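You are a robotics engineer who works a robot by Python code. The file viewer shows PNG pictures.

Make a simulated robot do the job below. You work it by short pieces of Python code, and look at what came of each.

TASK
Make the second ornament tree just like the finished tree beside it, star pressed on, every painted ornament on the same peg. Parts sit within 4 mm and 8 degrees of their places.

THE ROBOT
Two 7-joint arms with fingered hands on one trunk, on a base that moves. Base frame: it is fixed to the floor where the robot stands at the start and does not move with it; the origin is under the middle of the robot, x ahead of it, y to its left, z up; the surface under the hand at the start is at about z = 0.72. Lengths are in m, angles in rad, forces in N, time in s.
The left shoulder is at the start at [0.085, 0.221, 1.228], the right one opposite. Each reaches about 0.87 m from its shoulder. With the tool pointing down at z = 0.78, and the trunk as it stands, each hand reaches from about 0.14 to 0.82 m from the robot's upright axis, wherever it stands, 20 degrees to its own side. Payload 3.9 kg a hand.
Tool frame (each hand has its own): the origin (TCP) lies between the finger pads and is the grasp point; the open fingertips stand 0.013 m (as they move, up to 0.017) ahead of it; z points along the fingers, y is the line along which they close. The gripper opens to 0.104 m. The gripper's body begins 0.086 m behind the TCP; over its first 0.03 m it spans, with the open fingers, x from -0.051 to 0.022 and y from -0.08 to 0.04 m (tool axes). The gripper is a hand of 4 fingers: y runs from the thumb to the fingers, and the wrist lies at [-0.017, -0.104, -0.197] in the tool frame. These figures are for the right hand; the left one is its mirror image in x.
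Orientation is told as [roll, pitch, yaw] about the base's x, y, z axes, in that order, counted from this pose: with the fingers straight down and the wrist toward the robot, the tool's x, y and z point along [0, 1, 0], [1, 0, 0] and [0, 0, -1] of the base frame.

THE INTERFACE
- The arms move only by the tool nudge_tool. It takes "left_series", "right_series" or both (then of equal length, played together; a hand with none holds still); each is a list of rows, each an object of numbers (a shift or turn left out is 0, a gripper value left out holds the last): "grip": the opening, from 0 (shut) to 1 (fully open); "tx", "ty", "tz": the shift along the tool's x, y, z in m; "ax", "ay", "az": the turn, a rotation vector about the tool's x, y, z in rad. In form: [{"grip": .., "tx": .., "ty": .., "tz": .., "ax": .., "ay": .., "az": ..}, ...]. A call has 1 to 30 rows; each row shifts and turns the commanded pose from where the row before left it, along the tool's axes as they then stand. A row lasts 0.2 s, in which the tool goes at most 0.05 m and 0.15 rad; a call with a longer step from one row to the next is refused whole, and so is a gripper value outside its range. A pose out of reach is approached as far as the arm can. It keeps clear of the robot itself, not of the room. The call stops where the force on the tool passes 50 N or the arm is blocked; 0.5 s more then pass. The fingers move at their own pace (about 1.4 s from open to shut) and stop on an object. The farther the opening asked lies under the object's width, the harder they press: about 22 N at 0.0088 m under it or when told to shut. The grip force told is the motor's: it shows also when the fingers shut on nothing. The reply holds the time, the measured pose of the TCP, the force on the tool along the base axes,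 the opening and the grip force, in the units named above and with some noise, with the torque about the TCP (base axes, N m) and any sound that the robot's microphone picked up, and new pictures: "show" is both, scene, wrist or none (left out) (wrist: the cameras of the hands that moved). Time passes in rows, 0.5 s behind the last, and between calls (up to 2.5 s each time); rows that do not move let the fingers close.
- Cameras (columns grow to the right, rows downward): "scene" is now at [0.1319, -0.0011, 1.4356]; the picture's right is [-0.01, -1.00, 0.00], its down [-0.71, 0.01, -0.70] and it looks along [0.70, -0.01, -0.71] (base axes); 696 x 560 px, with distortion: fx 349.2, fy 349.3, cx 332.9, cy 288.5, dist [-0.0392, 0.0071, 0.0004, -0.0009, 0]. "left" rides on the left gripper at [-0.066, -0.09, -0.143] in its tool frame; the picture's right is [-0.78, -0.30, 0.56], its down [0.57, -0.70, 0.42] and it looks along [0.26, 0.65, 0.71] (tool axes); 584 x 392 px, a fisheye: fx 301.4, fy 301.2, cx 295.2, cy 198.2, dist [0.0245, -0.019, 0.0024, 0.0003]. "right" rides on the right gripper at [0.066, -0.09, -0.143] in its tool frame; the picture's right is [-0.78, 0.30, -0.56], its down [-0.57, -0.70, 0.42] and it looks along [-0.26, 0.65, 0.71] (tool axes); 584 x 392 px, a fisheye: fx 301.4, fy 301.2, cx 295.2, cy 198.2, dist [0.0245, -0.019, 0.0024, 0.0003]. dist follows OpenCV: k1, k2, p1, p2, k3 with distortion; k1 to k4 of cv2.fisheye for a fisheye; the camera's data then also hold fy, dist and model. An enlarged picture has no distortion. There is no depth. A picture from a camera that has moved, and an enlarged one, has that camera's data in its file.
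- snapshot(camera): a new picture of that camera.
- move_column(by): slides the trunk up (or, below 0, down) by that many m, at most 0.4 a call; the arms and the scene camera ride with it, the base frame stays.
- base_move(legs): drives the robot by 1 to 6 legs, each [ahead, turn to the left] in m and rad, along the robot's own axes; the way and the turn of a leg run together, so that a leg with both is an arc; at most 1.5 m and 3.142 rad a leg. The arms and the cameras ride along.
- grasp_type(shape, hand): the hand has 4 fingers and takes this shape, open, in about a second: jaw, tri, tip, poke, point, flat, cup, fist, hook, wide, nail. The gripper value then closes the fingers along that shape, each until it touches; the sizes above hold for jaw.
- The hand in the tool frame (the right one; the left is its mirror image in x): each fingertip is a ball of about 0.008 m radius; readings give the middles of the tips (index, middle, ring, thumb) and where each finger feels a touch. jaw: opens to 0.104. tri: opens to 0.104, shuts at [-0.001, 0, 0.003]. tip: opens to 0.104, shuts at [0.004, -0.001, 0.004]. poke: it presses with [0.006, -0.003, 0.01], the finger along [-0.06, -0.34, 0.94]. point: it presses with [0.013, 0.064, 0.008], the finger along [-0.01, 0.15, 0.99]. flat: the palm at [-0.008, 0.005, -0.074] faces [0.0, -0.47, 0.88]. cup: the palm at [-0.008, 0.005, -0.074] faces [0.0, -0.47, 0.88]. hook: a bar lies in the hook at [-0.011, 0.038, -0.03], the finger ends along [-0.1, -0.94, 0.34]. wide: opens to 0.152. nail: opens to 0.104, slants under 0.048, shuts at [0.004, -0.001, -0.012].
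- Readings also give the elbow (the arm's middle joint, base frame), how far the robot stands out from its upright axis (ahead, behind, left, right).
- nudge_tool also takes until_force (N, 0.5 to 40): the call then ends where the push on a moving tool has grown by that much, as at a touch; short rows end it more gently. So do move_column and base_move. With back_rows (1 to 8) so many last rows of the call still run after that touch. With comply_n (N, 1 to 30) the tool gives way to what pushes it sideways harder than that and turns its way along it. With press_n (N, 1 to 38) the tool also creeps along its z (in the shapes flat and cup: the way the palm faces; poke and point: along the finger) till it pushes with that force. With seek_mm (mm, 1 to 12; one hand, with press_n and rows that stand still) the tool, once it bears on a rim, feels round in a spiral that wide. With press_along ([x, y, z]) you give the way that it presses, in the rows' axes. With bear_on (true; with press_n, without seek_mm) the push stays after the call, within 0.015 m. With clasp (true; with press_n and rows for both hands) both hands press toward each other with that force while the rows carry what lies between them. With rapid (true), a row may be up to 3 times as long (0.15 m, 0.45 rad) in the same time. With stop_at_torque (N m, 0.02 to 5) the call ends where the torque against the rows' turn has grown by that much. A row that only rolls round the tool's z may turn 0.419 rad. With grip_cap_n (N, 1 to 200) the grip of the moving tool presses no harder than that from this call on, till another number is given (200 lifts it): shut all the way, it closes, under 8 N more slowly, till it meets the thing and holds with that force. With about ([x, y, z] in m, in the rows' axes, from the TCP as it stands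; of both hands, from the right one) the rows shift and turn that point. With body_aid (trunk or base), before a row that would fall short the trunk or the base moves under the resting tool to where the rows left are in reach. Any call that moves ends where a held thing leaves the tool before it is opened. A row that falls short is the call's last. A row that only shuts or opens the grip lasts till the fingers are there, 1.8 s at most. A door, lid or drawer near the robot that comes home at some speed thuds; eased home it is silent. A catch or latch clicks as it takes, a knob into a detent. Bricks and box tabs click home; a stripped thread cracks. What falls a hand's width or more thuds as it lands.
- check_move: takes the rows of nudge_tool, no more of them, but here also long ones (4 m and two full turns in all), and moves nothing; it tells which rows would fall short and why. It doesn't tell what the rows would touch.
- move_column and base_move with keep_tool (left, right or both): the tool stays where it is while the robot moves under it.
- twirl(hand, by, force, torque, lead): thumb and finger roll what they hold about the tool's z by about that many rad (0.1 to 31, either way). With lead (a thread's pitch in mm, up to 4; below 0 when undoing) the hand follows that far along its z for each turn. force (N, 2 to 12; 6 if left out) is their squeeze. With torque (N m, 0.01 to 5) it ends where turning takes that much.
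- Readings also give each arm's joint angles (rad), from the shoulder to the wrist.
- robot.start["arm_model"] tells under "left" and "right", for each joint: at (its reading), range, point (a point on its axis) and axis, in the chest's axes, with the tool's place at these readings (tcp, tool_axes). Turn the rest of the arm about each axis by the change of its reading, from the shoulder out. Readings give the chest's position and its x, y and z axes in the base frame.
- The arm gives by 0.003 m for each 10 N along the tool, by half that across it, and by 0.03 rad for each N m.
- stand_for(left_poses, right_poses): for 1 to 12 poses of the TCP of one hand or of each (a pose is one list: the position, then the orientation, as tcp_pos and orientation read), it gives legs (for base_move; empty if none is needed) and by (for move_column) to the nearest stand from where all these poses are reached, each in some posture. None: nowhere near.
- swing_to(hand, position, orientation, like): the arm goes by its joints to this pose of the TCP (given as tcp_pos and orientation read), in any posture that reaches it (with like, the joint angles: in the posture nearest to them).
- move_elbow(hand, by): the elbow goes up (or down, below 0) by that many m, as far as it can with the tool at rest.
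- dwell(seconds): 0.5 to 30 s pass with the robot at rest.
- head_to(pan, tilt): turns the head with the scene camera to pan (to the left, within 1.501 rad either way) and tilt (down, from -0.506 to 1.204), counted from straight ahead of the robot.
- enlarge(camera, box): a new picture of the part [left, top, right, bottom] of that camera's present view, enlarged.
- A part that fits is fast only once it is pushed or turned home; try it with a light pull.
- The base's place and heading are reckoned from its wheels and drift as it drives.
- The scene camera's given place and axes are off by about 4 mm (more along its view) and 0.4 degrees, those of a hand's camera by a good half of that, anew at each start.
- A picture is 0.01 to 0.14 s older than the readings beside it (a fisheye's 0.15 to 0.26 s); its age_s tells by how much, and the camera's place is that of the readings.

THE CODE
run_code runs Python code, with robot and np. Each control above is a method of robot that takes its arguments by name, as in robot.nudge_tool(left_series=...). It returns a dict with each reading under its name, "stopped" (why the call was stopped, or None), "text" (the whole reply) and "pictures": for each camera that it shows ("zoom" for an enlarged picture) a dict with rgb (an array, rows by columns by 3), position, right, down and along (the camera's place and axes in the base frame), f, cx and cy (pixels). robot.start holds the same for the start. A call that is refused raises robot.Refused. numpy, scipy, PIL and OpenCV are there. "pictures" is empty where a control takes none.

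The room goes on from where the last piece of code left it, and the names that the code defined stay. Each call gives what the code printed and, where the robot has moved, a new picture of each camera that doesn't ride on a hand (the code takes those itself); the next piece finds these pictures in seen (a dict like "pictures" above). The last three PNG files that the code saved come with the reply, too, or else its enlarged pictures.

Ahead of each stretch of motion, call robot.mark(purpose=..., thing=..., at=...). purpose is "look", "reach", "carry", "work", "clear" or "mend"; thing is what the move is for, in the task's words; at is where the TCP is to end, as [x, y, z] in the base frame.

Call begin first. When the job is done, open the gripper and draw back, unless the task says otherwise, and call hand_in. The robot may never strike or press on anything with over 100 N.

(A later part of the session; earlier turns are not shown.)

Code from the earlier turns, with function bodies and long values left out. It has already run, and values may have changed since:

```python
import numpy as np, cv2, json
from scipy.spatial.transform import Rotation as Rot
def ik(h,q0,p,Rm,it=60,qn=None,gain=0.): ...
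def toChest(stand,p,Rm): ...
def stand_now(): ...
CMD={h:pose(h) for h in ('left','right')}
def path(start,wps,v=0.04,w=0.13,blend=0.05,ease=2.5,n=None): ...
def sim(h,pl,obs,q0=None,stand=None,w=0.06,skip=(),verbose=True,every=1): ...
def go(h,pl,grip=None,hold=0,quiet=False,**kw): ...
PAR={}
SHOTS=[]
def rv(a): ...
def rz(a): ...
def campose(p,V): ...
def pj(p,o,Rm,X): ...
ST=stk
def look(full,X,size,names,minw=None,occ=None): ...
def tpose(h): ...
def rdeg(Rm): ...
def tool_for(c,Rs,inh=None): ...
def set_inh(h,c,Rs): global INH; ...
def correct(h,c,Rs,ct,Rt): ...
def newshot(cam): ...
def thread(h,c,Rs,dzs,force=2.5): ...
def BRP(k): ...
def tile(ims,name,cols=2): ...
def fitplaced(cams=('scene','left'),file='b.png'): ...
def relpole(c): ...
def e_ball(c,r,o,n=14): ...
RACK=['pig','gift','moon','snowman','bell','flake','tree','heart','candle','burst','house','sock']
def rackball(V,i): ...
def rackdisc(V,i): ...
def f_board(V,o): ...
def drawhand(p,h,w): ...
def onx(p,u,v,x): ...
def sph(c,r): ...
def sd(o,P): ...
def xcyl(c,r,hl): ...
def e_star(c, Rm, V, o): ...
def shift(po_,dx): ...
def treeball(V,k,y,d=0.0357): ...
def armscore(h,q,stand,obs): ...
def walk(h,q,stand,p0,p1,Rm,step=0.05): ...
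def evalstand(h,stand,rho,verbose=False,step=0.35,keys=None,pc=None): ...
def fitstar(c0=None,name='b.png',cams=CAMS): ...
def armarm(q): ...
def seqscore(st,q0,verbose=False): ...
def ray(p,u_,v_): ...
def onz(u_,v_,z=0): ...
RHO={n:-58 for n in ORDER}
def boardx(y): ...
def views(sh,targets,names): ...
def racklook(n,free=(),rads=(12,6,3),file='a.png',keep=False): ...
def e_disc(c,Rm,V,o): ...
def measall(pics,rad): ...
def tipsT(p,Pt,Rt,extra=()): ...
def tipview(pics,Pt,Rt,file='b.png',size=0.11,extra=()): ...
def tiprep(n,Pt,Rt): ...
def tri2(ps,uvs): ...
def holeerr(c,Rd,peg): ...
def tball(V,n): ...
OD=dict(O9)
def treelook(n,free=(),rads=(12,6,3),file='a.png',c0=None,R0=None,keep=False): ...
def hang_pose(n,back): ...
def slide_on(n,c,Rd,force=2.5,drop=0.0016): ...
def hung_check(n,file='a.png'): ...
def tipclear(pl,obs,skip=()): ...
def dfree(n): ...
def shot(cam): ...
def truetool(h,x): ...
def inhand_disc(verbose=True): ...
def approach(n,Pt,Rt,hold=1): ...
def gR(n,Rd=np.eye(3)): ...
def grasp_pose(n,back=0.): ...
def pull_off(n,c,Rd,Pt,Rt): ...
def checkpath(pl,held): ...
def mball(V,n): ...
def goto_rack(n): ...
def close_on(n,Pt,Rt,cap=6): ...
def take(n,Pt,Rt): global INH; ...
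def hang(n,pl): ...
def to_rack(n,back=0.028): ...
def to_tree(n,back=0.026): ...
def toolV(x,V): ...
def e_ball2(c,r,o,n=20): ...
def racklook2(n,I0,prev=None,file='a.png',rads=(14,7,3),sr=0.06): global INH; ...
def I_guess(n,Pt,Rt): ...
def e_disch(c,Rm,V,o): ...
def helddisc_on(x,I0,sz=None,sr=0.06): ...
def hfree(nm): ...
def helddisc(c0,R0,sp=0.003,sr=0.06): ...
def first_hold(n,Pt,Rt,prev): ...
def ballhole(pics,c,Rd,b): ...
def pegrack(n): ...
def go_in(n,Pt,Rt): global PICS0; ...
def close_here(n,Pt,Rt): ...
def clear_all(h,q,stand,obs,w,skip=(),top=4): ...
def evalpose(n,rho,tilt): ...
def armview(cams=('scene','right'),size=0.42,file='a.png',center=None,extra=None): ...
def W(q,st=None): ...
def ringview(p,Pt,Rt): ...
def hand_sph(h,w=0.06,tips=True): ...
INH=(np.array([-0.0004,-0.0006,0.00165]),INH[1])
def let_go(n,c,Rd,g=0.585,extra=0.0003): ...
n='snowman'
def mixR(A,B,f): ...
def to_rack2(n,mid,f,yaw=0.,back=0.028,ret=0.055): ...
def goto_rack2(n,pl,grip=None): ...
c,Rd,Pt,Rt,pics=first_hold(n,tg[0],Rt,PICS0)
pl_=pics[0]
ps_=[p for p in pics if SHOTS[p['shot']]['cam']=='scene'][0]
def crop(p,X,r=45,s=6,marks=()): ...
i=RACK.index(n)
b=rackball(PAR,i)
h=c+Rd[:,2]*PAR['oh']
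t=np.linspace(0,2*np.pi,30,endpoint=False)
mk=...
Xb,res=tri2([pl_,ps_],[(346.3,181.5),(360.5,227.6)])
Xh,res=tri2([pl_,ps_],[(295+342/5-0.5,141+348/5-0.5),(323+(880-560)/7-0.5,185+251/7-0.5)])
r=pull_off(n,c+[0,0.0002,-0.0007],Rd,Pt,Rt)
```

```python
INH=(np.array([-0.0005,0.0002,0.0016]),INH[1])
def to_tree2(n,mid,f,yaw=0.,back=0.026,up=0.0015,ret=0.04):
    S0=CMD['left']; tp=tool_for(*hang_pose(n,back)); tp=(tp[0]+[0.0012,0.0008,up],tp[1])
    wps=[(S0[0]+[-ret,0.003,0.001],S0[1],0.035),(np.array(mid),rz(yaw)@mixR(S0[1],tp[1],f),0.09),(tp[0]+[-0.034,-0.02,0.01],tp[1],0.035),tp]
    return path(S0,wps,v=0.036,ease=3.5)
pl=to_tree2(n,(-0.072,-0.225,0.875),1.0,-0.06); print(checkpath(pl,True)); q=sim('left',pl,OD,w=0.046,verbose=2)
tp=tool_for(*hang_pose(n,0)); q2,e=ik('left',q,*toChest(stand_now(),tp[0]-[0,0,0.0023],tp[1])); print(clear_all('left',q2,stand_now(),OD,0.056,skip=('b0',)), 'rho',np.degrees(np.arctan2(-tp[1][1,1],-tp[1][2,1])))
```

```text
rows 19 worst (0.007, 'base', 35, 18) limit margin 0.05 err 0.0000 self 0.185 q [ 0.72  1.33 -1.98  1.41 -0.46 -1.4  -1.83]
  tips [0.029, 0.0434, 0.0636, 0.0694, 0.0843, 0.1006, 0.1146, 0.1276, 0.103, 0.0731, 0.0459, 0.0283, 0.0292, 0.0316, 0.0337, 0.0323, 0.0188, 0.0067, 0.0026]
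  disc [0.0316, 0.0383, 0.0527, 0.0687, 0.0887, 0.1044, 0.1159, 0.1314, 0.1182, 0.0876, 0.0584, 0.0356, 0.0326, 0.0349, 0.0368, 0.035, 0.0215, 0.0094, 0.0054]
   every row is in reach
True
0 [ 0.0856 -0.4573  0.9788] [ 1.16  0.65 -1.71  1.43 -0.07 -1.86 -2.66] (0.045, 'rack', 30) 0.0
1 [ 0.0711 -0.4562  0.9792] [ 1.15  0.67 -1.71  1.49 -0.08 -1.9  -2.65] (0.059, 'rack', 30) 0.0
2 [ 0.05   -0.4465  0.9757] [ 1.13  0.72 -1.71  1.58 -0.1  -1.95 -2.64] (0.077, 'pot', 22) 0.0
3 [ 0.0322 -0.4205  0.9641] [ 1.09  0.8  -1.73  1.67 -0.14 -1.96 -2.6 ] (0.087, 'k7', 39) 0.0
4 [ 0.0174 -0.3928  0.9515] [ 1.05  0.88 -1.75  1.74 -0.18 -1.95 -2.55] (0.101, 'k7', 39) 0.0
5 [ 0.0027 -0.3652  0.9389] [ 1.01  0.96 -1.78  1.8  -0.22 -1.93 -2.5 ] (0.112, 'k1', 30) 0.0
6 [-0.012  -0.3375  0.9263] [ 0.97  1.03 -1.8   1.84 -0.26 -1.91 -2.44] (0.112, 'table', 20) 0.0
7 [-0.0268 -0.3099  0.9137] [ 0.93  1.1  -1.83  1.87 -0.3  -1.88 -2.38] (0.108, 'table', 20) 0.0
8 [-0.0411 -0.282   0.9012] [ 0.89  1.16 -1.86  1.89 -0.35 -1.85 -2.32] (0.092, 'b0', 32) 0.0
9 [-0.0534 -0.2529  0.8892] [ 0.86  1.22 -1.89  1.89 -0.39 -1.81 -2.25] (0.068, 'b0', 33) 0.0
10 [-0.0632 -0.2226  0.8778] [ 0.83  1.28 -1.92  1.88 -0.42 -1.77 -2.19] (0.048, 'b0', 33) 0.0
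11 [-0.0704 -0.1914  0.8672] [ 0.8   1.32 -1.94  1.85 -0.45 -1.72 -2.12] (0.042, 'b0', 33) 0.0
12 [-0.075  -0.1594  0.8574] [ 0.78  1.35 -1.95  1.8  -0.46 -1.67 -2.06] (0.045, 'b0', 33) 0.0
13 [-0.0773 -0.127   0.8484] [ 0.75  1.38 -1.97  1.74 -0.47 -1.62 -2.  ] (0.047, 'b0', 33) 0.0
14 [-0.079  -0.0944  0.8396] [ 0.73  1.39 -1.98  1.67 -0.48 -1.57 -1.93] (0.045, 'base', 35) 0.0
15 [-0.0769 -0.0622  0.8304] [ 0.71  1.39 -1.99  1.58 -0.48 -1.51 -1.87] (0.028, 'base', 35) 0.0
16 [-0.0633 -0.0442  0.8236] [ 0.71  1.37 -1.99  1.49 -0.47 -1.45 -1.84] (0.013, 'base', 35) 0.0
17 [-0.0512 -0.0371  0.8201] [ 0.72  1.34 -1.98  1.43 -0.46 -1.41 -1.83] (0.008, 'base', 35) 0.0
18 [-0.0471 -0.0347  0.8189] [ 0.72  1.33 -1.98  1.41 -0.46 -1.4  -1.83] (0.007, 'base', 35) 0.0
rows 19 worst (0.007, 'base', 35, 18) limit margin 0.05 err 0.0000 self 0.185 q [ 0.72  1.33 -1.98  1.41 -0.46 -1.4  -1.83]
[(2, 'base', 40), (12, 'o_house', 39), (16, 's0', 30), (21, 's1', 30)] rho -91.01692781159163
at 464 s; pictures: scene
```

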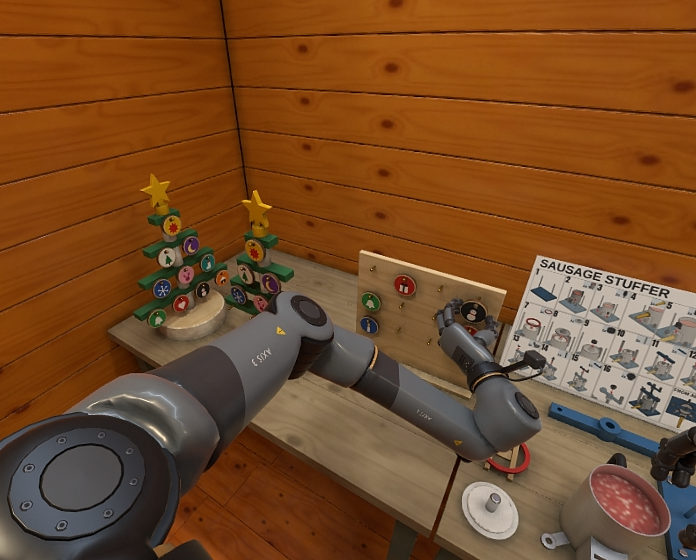

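```python
OFFR={}
def hang_target(n,back):
    c,Rb=hang_pose(n,back); Rd=Rb@OFFR.get(n,np.eye(3)); hm=np.array([0.004,0,PAR['oh']]); return c+Rb@hm-Rd@hm,Rd
def offr(roll,pitch): return Rot.from_euler('y',np.radians(pitch)).as_matrix()@Rot.from_euler('x',np.radians(roll)).as_matrix()
OFFR['snowman']=offr(3,2)
def to_tree2(n,mid,f,yaw=0.,back=0.026,up=0.0015,ret=0.04):
    S0=CMD['left']; tp=tool_for(*hang_target(n,back)); tp=(tp[0]+[0.0005,0.0008,up],tp[1])
    wps=[(S0[0]+[-ret,0.003,0.001],S0[1],0.035),(np.array(mid),rz(yaw)@mixR(S0[1],tp[1],f),0.09),(tp[0]+[-0.036,-0.02,0.01],tp[1],0.035),tp]
    return path(S0,wps,v=0.036,ease=3.5)
def slide_on(n,c,Rd,force=2.5,drop=0.0016):
    set_inh('left',c,Rd); Rb=hang_pose(n,0)[1]
    tg=correct('left',c,Rd,*hang_target(n,0)); P0,R0_=CMD['left']; ax=Rb[:,0]; lat=(tg[0]-P0)-ax*((tg[0]-P0)@ax); togo=(tg[0]-P0)@ax
    N=int(np.ceil(togo/0.004)); xs=list(np.linspace(0,togo-0.002,N+1)[1:]); xs=[xs[0]*0.4]+xs
    sl=Rot.from_matrix(tg[1]@R0_.T).as_rotvec(); pl=[]
    for i,x in enumerate(xs):
        f=min(1,(i+1)/2); pl.append((P0+lat*f+ax*x,rv(sl*f)@R0_,1))
    pl+=[(tg[0]-ax*0.0005-[0,0,drop*0.5],tg[1],1),(tg[0]-[0,0,drop],tg[1],1)]
    return go('left',pl,until_force=force)
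def hole_e(n,c,Rd): return hang_pose(n,0)[1].T@(c+Rd[:,2]*PAR['oh']+Rd[:,0]*0.004-tball(PAR,n))
def nowclear(w=None):
    print('  clear',clear_all('left',np.array(ST['left_joint angles']),stand_now(),OD,ST['left_width'] if w is None else w,skip=('b0',)))
def carry(n,pl):
    r=go('left',pl,hold=1); assert not r.get('stopped') and ST['left_finger_force']>4 and ST['left_width']>0.042
    c,Rd,pics,M,sg=treelook(n,file='b.png'); nowclear(); return c,Rd
def put_on(n,c,Rd):
    e=hole_e(n,c,Rd)
    assert np.hypot(e[1],e[2])<0.007 and -0.022<e[0]<-0.009
    if np.hypot(e[1],e[2])>0.0026 or (e[0]>-0.0125 and np.hypot(e[1],e[2])>0.0013):
        tg=correct('left',c,Rd,*hang_target(n,0.0215)); go('left',path(CMD['left'],[tg],n=3)); set_inh('left',*hang_target(n,0.0215))
        c,Rd,pics,M,sg=treelook(n,rads=(10,5,3),file='b.png')
    r=slide_on(n,c,Rd)
    c,Rd,pics,M,sg=treelook(n,rads=(10,5,3)); nowclear(); return r,c,Rd
pl=to_tree2(n,(-0.076,-0.225,0.875),1.0,-0.06); print(checkpath(pl,True))
tp=tool_for(*hang_target(n,0)); q2,e=ik('left',q,*toChest(stand_now(),tp[0]-[0,0,0.0023],tp[1])); print(clear_all('left',q2,stand_now(),OD,0.056,skip=('b0',)), 'rho',np.degrees(np.arctan2(-tp[1][1,1],-tp[1][2,1])))
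```

```text
rows 19 worst (0.01, 'base', 35, 18) limit margin 0.05 err 0.0000 self 0.185 q [ 0.73  1.34 -2.    1.42 -0.46 -1.4  -1.88]
  tips [0.029, 0.0435, 0.0637, 0.0699, 0.0853, 0.1019, 0.1161, 0.13, 0.1029, 0.0736, 0.0476, 0.0321, 0.0334, 0.0355, 0.0375, 0.0347, 0.02, 0.0076, 0.0035]
  disc [0.0316, 0.0383, 0.053, 0.0693, 0.0897, 0.1059, 0.1176, 0.1334, 0.118, 0.0877, 0.0594, 0.0386, 0.0368, 0.0388, 0.0403, 0.0352, 0.0225, 0.0101, 0.006]
   every row is in reach
True
[(6, 'base', 35), (13, 'o_house', 39), (17, 's0', 30), (20, 's1', 30)] rho -94.01905862615838
at 464 s; pictures: scene
```

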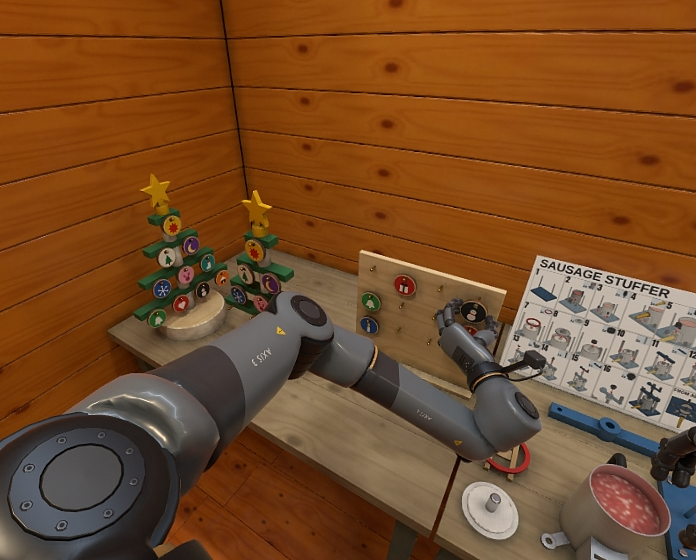

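```python
c,Rd=carry(n,pl)
```

```text
left p [-0.049  -0.0328  0.8186] dp mm [-0.6  1.1 -0.5] dR deg [-0.12  0.28  0.4 ] F [-0.   0.4  0.7] w 0.046 grip 6.2 q [0.745, 1.354, -2.012, 1.445, -0.45, -1.407, -1.892]
  > left_touch: [[-0.0077, 0.0254, 0.004], [0.0076, 0.024, 0.0033], -, [-0.0001, -0.0258, 0.0027]]
fit med 0.37 n 3056
hole - ball mm [-16.2   1.    0.8] depth to go 26.7 rot [2.82 0.5  0.23] sig [0.2, 0.2, 0.1, 8.5, 6.3, 6.0]
  nudges [[0.7, -0.2, 1.6, -1.4, 0.1, 1.7], [0.4, -0.0, -0.7, -0.8, -0.2, 0.6]] tips behind face [2.7, 2.5, 1.7]
  clear [(9, 'base', 35), (39, 'o_house', 39), (42, 'o_pig', 30), (43, 's0', 30)]
at 468 s; pictures: scene, b.png
```

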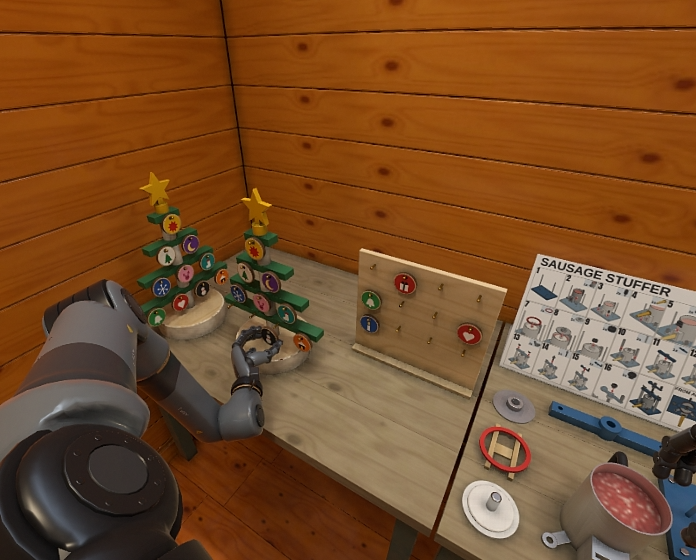

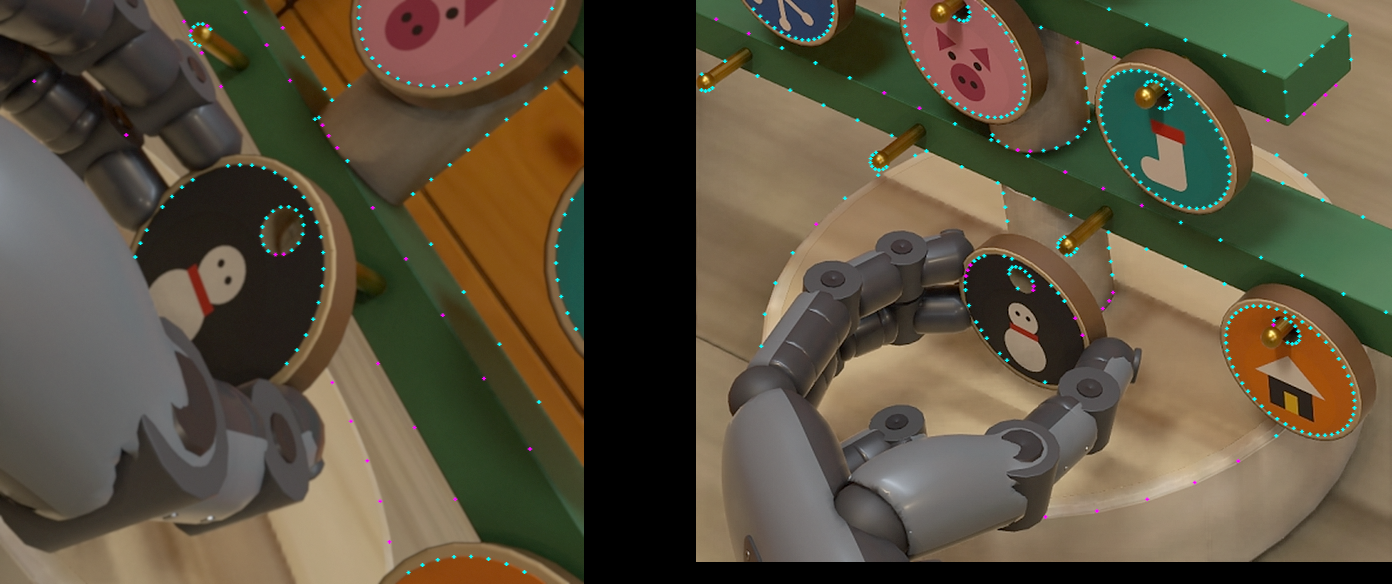

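```python
r,c,Rd=put_on(n,c,Rd); print(r.get('stopped'))
```

```text
left p [-0.0243 -0.0368  0.8153] dp mm [-2.  -1.8 -1.6] dR deg [-0.07  0.12  0.17] F [-0.3 -0.2 -0.2] w 0.046 grip 5.4 q [0.766, 1.319, -1.998, 1.381, -0.431, -1.34, -1.929]
  > left_touch: [[-0.0087, 0.0244, 0.0041], [0.0086, 0.0238, 0.0038], -, [-0.0004, -0.0254, 0.0032]]
fit med 0.37 n 3028
hole - ball mm [10.  -1.  -1.8] depth to go 0.9 rot [ 3.52  1.86 -0.99] sig [0.2, 0.2, 0.1, 10.1, 7.0, 6.9]
  nudges [[1.0, -0.7, 1.2, -0.8, 0.6, 1.7], [0.2, -0.1, -0.7, -0.9, -0.1, 0.6]] tips behind face [2.3, 2.0, 2.1]
  clear [(7, 'base', 35), (15, 'o_house', 39), (17, 's0', 30), (20, 's1', 30)]
None
at 471 s; pictures: scene, a.png
```

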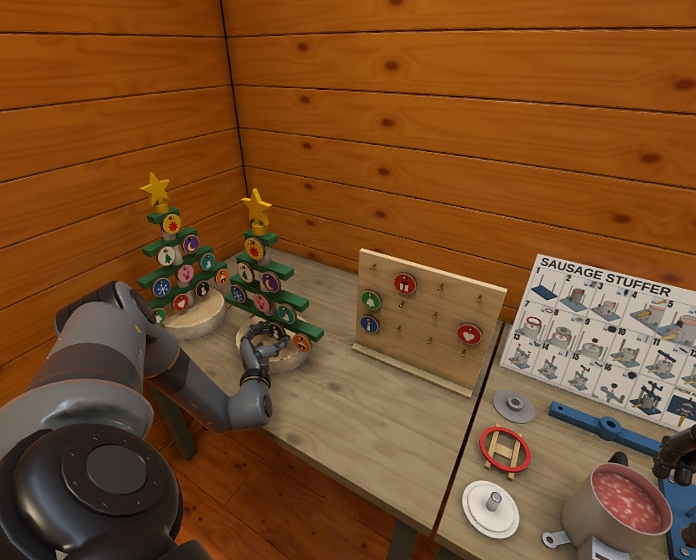

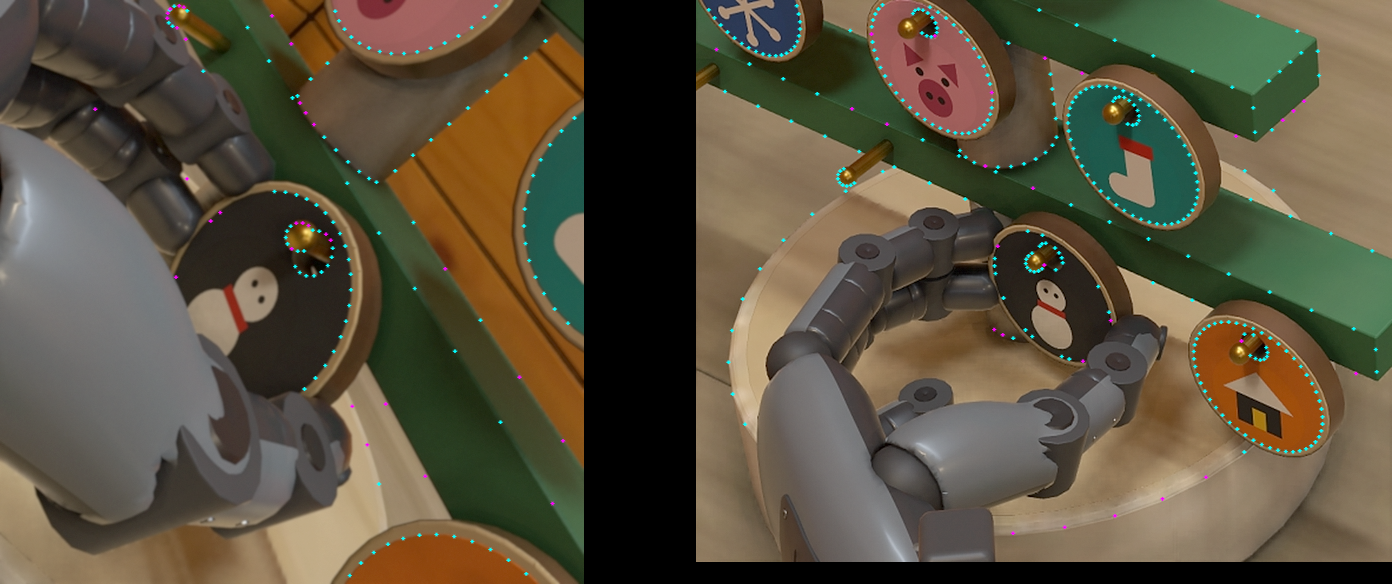

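```python
let_go(n,c,Rd,g=0.555,extra=-0.0001); tipsnow=[np.round(float(sd(OD['o_house'],(tpose('left')[0]+tpose('left')[1]@np.array(ft))[None])[0]-0.008)*1000,1) for ft in ST['left_fingertips']]; print(tipsnow)
```

```text
left p [-0.0233 -0.0358  0.815 ] dp mm [-1.8 -1.7 -1.5] dR deg [-0.07  0.12  0.17] F [ 0.2  0.  -1. ] w 0.0571 grip 0.2 q [0.766, 1.316, -1.997, 1.374, -0.431, -1.337, -1.927]
  > left_mean force: [-0.22, 0.08, 0.1]
  > right_mean force: [0.0, -0.14, -0.17]
fit med 0.39 n 3033
hole - ball mm [11.  -0.5 -2.2] depth to go -1.0 rot [ 0.65 -1.33 -2.25] sig [0.2, 0.2, 0.1, 9.9, 6.8, 5.5]
  nudges [[0.8, -0.6, 1.3, -1.1, -0.1, 1.9], [0.1, -0.0, -0.7, -0.8, -0.0, 0.5]] tips behind face [2.5, -0.7, 1.7]
  HUNG snowman gap to branch 3.6  side -0.1  below peg 18.9 rot [ 0.65 -1.33 -2.25]
[np.float64(79.2), np.float64(81.3), np.float64(70.7), np.float64(5.5)]
at 473 s; pictures: scene, c.png
```

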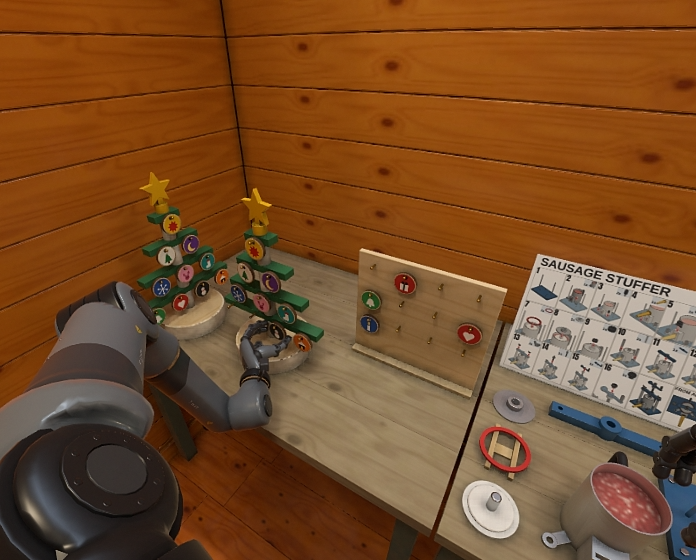

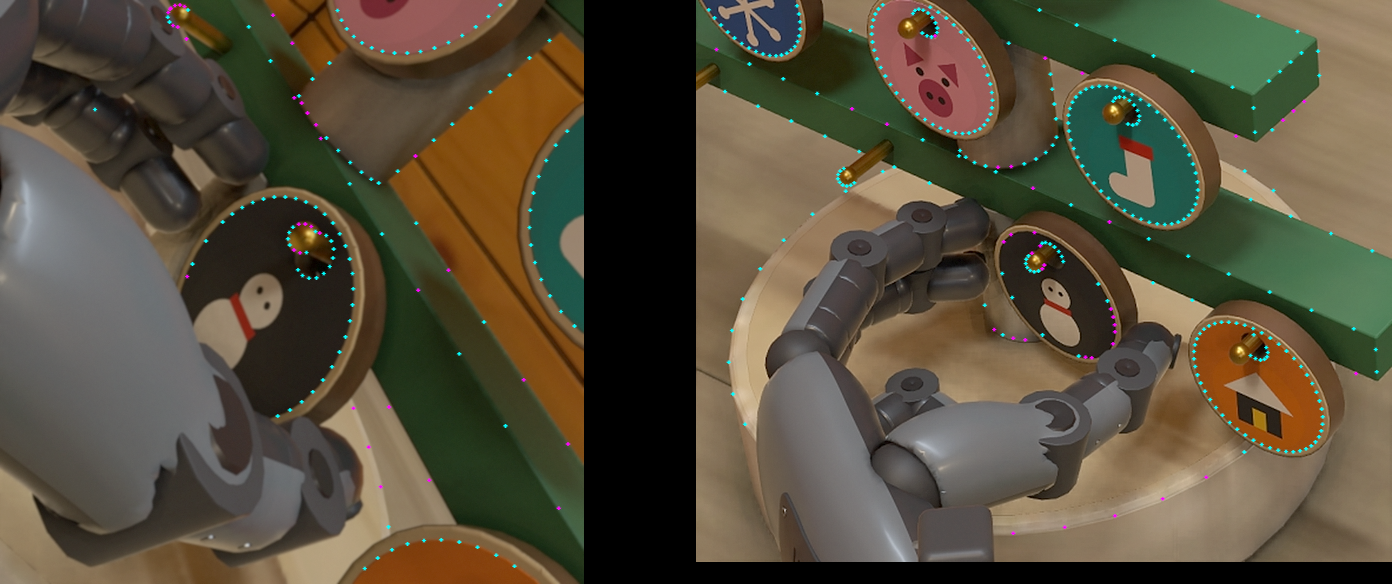

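```python
def to_rack2(n,mid,f,yaw=0.,back=0.028,ret=0.062,rise=0.004):
    S0=CMD['left']; pre=grasp_pose(n,back)
    wps=[(S0[0]+[-ret,-0.001,rise],S0[1],0.038),(np.array(mid),rz(yaw)@mixR(S0[1],pre[1],f),0.09),(pre[0]+[-0.04,0.003,0],pre[1],0.035),pre]
    return path(S0,wps,v=0.036,ease=3.5)
n='heart'; RHO['heart']=-101
evalpose(n,-101,2)
pl=to_rack2(n,(-0.072,-0.225,0.86),0.1,-0.04); print([tipclear([x],OD)[:2] for x in pl])
q=sim('left',pl,OD,w=0.06,verbose=2)
qq=np.array(ST['left_joint angles'])
for p,Rm,_ in pl[:5]:
    qq,e=ik('left',qq,*toChest(stand_now(),p,Rm)); print(clear_all('left',qq,stand_now(),OD,0.057,skip=('b0',),top=3))
```

```text
heart -101 2 rack [(33, 'pot', 22), (37, 'knob', 20), (46, 'plate', 20)] m0.31 e0.000 | tree [(10, 'base', 36), (12, 'o_snowman', 39), (20, 'o_flake', 30)] m0.66 e0.000 [ 0.62  1.26 -1.9   1.04 -0.53 -1.26 -1.82]
[(-0.012, 'b0'), (-0.0057, 'b0'), (0.0186, 'b0'), (0.0343, 'b0'), (0.0325, 'b0'), (0.0313, 'b0'), (0.0293, 'b0'), (0.0258, 'b0'), (0.0428, 'b0'), (0.0707, 'b0'), (0.1014, 'b0'), (0.1277, 'd4'), (0.1165, 'd7'), (0.0931, 'k7'), (0.0715, 'k7'), (0.0571, 'k7'), (0.0363, 'k7'), (0.0226, 'd7'), (0.0179, 'd7')]
0 [-0.0264 -0.0341  0.8168] [ 0.76  1.33 -2.    1.39 -0.44 -1.34 -1.92] (-0.004, 'b0', 30) 0.0
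1 [-0.0412 -0.0343  0.8177] [ 0.75  1.35 -2.01  1.43 -0.45 -1.37 -1.92] (0.009, 'base', 35) 0.0
2 [-0.0655 -0.0369  0.8198] [ 0.74  1.39 -2.02  1.51 -0.48 -1.43 -1.91] (0.014, 'base', 35) 0.0
3 [-0.0813 -0.0646  0.8266] [ 0.74  1.42 -2.02  1.62 -0.49 -1.51 -1.95] (0.033, 'base', 35) 0.0
4 [-0.0796 -0.0984  0.8336] [ 0.76  1.4  -2.    1.7  -0.47 -1.57 -2.02] (0.046, 'base', 35) 0.0
5 [-0.0776 -0.1322  0.8407] [ 0.78  1.37 -1.99  1.76 -0.46 -1.63 -2.08] (0.048, 'b0', 30) 0.0
6 [-0.0746 -0.1659  0.8476] [ 0.8   1.33 -1.97  1.81 -0.44 -1.69 -2.15] (0.045, 'b0', 33) 0.0
7 [-0.0689 -0.1994  0.8543] [ 0.82  1.28 -1.95  1.83 -0.42 -1.75 -2.21] (0.039, 'b0', 33) 0.0
8 [-0.0605 -0.2323  0.8607] [ 0.84  1.22 -1.93  1.84 -0.39 -1.8  -2.27] (0.044, 'b0', 33) 0.0
9 [-0.0494 -0.2645  0.8668] [ 0.86  1.14 -1.9   1.83 -0.35 -1.84 -2.32] (0.064, 'b0', 33) 0.0
10 [-0.0358 -0.2957  0.8724] [ 0.89  1.06 -1.88  1.79 -0.31 -1.88 -2.38] (0.08, 'table', 20) 0.0
11 [-0.0204 -0.3262  0.8778] [ 0.92  0.97 -1.85  1.74 -0.28 -1.91 -2.43] (0.072, 'table', 20) 0.0
12 [-0.0049 -0.3566  0.8831] [ 0.95  0.88 -1.83  1.67 -0.24 -1.93 -2.47] (0.067, 'table', 20) 0.0
13 [ 0.0107 -0.3871  0.8885] [ 0.98  0.79 -1.81  1.58 -0.21 -1.94 -2.51] (0.065, 'table', 20) 0.0
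14 [ 0.0262 -0.4175  0.8938] [ 1.01  0.69 -1.8   1.49 -0.18 -1.94 -2.55] (0.066, 'table', 20) 0.0
15 [ 0.0445 -0.4462  0.8988] [ 1.04  0.59 -1.79  1.37 -0.15 -1.92 -2.58] (0.056, 'plate', 20) 0.0
16 [ 0.0659 -0.4572  0.9005] [ 1.06  0.53 -1.78  1.26 -0.12 -1.87 -2.6 ] (0.043, 'pot', 22) 0.0
17 [ 0.0807 -0.4583  0.9005] [ 1.07  0.5  -1.79  1.19 -0.11 -1.82 -2.6 ] (0.038, 'pot', 22) 0.0
18 [ 0.0857 -0.4587  0.9005] [ 1.07  0.49 -1.79  1.17 -0.11 -1.81 -2.6 ] (0.037, 'd7', 30) 0.0
rows 19 worst (-0.004, 'b0', 30, 0) limit margin 0.07 err 0.0000 self 0.168 q [ 1.07  0.49 -1.79  1.17 -0.11 -1.81 -2.6 ]
[(8, 'base', 35), (16, 'o_house', 39), (18, 'o_snowman', 30)]
[(9, 'base', 35), (29, 'o_snowman', 30), (30, 'o_house', 39)]
[(14, 'base', 35), (50, 'o_snowman', 30), (53, 'o_pig', 30)]
[(33, 'base', 35), (62, 'o_snowman', 30), (66, 'table', 24)]
[(46, 'base', 35), (60, 'o_sock', 30), (62, 'o_snowman', 30)]
at 473 s; pictures: none, as the robot has not moved
```

```python
print(OD['pot'])
x=shot('scene'); p=look(x,(-0.08,-0.68,0.78),0.42,[],occ={}); o,Rc=campose(p,PAR); im=(255*(p['rgb']/255.)**0.7).astype(np.uint8).copy()
t=np.linspace(0,2*np.pi,60,endpoint=False)
for k in ('pot','knob','plate','ring'):
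    ob=OD[k]
    for s in (-1,1):
        X=ob[1]+np.c_[ob[2][0]*np.cos(t),ob[2][0]*np.sin(t),np.full(60,s*ob[2][1])]
        for u in pj(p,o,Rc,X): cv2.circle(im,(int(u[0]*4),int(u[1]*4)),4,(0,255,0) if s>0 else (0,255,255),-1,cv2.LINE_AA,2)
g=grasp_pose('heart'); q2,e=ik('left',q,*toChest(stand_now(),*g)); Wp,P,A,_,_=W(q2); d6=(P[5]-Wp)/np.linalg.norm(P[5]-Wp); print(Wp,P[5],P[5]+d6*0.04)
tile([im],'a.png',1)
```

```text
('c', array([-0.0752, -0.7332,  0.8042]), array([0.1022, 0.0852]), 0)
[-0.104  -0.5254  0.8243] [-0.083  -0.5601  0.8706] [-0.0693 -0.5827  0.9007]
at 473 s; pictures: a.png
```

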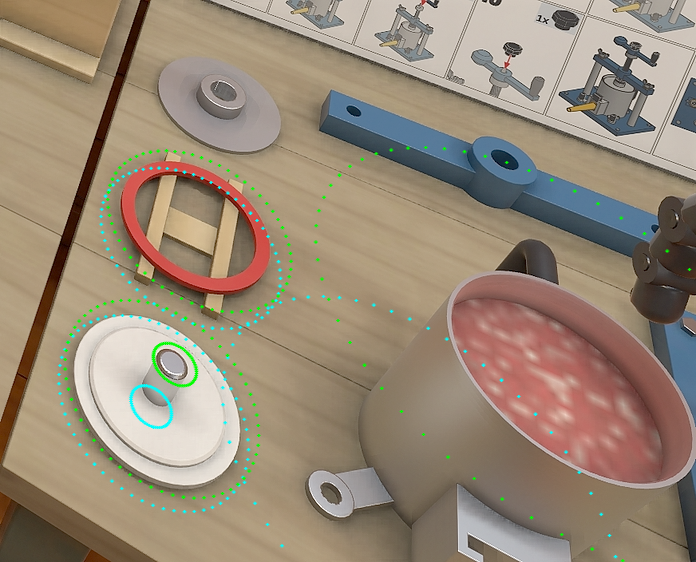

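```python
Pt,Rt=goto_rack2(n,pl,grip=lambda i,N,x:(None if i<4 else 0.6))
```

```text
rows 16 worst (0.033, 'base', 35, 0) limit margin 0.07 err 0.0000 self 0.168 q [ 1.07  0.49 -1.79  1.17 -0.11 -1.81 -2.6 ]
  tips [-0.012, -0.0057, 0.0186, 0.0343, 0.0325, 0.0313, 0.0293, 0.0258, 0.0428, 0.0707, 0.1014, 0.1277, 0.1165, 0.0931, 0.0715, 0.0571, 0.0363, 0.0226, 0.0179]
left p [ 0.0855 -0.4604  0.8996] dp mm [-0.2 -1.8 -0.9] dR deg [-0.13  0.13  0.08] F [ 0.8 -0.8  0.2] w 0.0612 grip 0.1 q [1.063, 0.489, -1.775, 1.162, -0.113, -1.806, -2.604]
fit med 0.30 n 1737
   [('left', [0.2, 0.1, 0.1, 1.8, -0.3, 0.8]), ('scene', [0.0, -0.3, -1.3, -1.3, 0.1, 0.1]), ('right', [1.4, 0.1, -0.1, 0.7, 0.4, 1.2])]
true - cmd [-0.5 -0.8 -0.9] [-0.03  0.18  0.11] true - read [-0.3  0.9  0. ]
   index behind face -26.7  radial gap 7.1  to board 38.0
   middle behind face -26.6  radial gap 7.3  to board 38.1
   thumb behind face -26.6  radial gap 6.0  to board 38.3
at 477 s; pictures: scene, a.png
```

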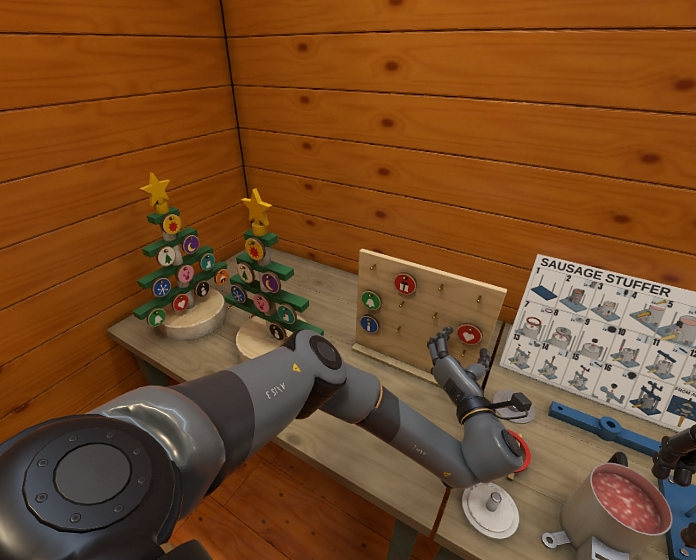

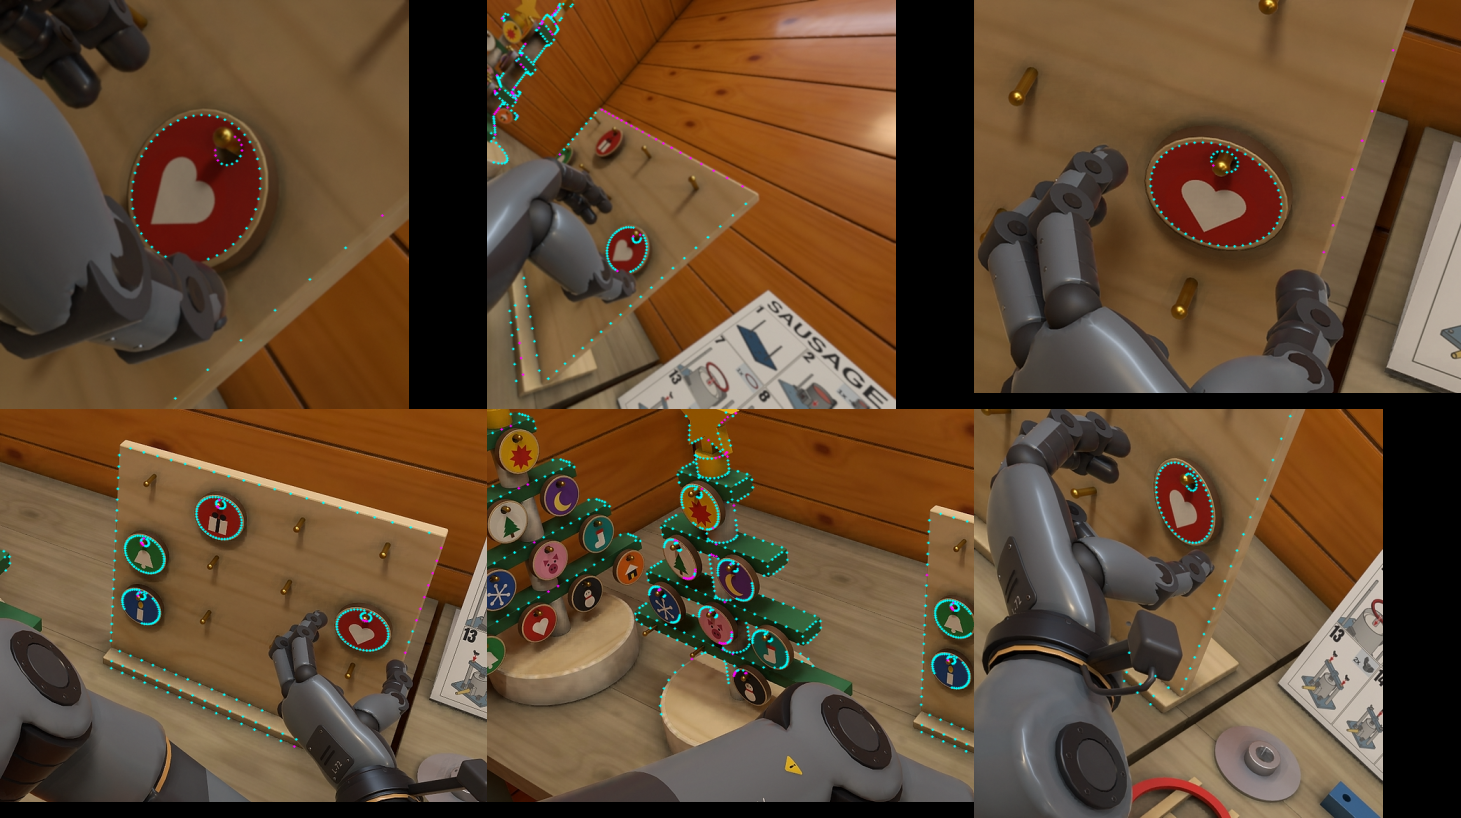

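```python
Pt,Rt=go_in(n,Pt,Rt); gp=grasp_pose(n); print('grasp - true',np.round((gp[0]-Pt)*1000,1), rdeg(gp[1]@Rt.T))
```

```text
left p [ 0.1142 -0.4602  0.9009] dp mm [ 0.6 -1.   0.4] dR deg [-0.13  0.13  0.02] F [-0.5  0.7 -0.5] w 0.0612 grip 0.0 q [1.08, 0.435, -1.778, 1.021, -0.091, -1.712, -2.604]
fit med 0.32 n 1801
   [('left', [0.7, 0.7, 0.3, 1.1, 0.5, 0.9]), ('scene', [0.1, -0.2, -1.1, -1.1, 0.2, 0.4]), ('right', [1.3, 0.1, -0.0, 0.2, 0.2, 1.7])]
true - cmd [ 0.9 -0.2 -0.3] [-0.03  0.16  0.04] true - read [ 0.3  0.8 -0.7]
   index behind face 2.8  radial gap 7.5  to board 8.6
   middle behind face 2.9  radial gap 7.3  to board 8.7
   thumb behind face 2.8  radial gap 5.8  to board 8.9
  disc [8.2, -0.3, -18.8] [0.0, -0.3, 0.3]
grasp - true [-0.9  0.3  0.3] [ 0.03 -0.16 -0.04]
at 479 s; pictures: scene, b.png
```

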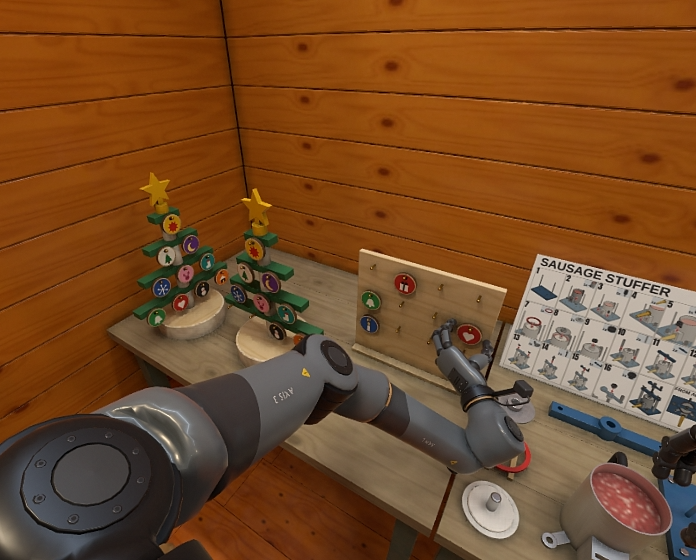

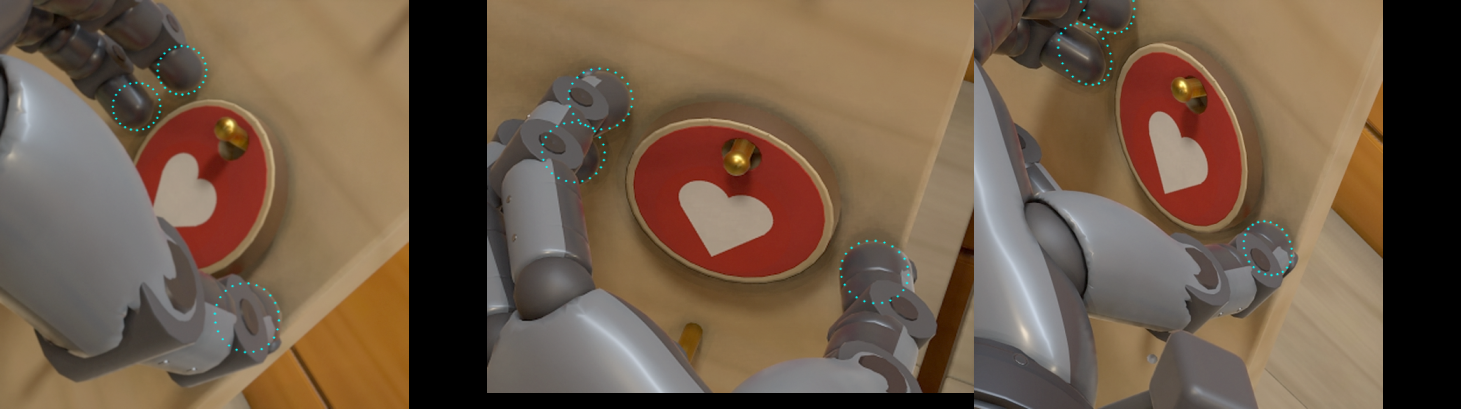

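```python
c,Rd,Pt,Rt,pics=close_here(n,Pt,Rt)
def ballcheck(n,c,Rd,pics):
    pl_=pics[0]; ps_=[p for p in pics if SHOTS[p['shot']]['cam']=='scene'][0]
    b=rackball(PAR,RACK.index(n)); h=c+Rd[:,2]*PAR['oh']; t=np.linspace(0,2*np.pi,30,endpoint=False)
    mk=[(lambda o:e_ball(b,0.0032,o,24)[0],(0,255,0)),(lambda o:h+0.005*(np.outer(np.cos(t),Rd[:,1])+np.outer(np.sin(t),Rd[:,2])),(0,255,255))]
    tile([crop(pl_,(h+b)/2,56,5,mk),crop(ps_,(h+b)/2,40,7,mk)],'b.png',2); print('hole - ball',np.round((h-b)*1000,1)); return pl_,ps_,h,b
pl_,ps_,h,b=ballcheck(n,c,Rd,pics)
```

```text
left p [ 0.114  -0.4597  0.901 ] dp mm [-0.5 -0.4  0.8] dR deg [-0.09 -0.03 -0.01] F [-1.1 -0.4  0.2] w 0.0464 grip 6.5 q [1.079, 0.436, -1.778, 1.023, -0.091, -1.712, -2.604]
  > left_mean force: [-0.01, 0.04, 0.25]
  > left_touch: [[-0.0082, 0.0243, 0.0039], [0.0093, 0.0237, 0.0035], -, [-0.001, -0.0277, 0.0043]]
  > right_mean force: [-0.11, 0.03, 0.08]
fit med 0.35 n 1825
disc moved mm [ 0.3 -0.1 -0.1] rot [1.14 0.45 0.2 ] in hand [-0.5 -0.9  1. ] pts [('left', 36), ('scene', 61), ('right', 61)]
true - cmd [ 0.1  0.5 -0.3] [0.01 0.03 0.06] tips behind face [2.7, 2.7, 2.9]
rph 23.83 hole err [ 4.5 -0.7 -2.7]
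crop origin 290 129
crop origin 314 196
hole - ball [ 8.7 -0.8 -2.3]
at 480 s; pictures: scene, a.png, b.png
```

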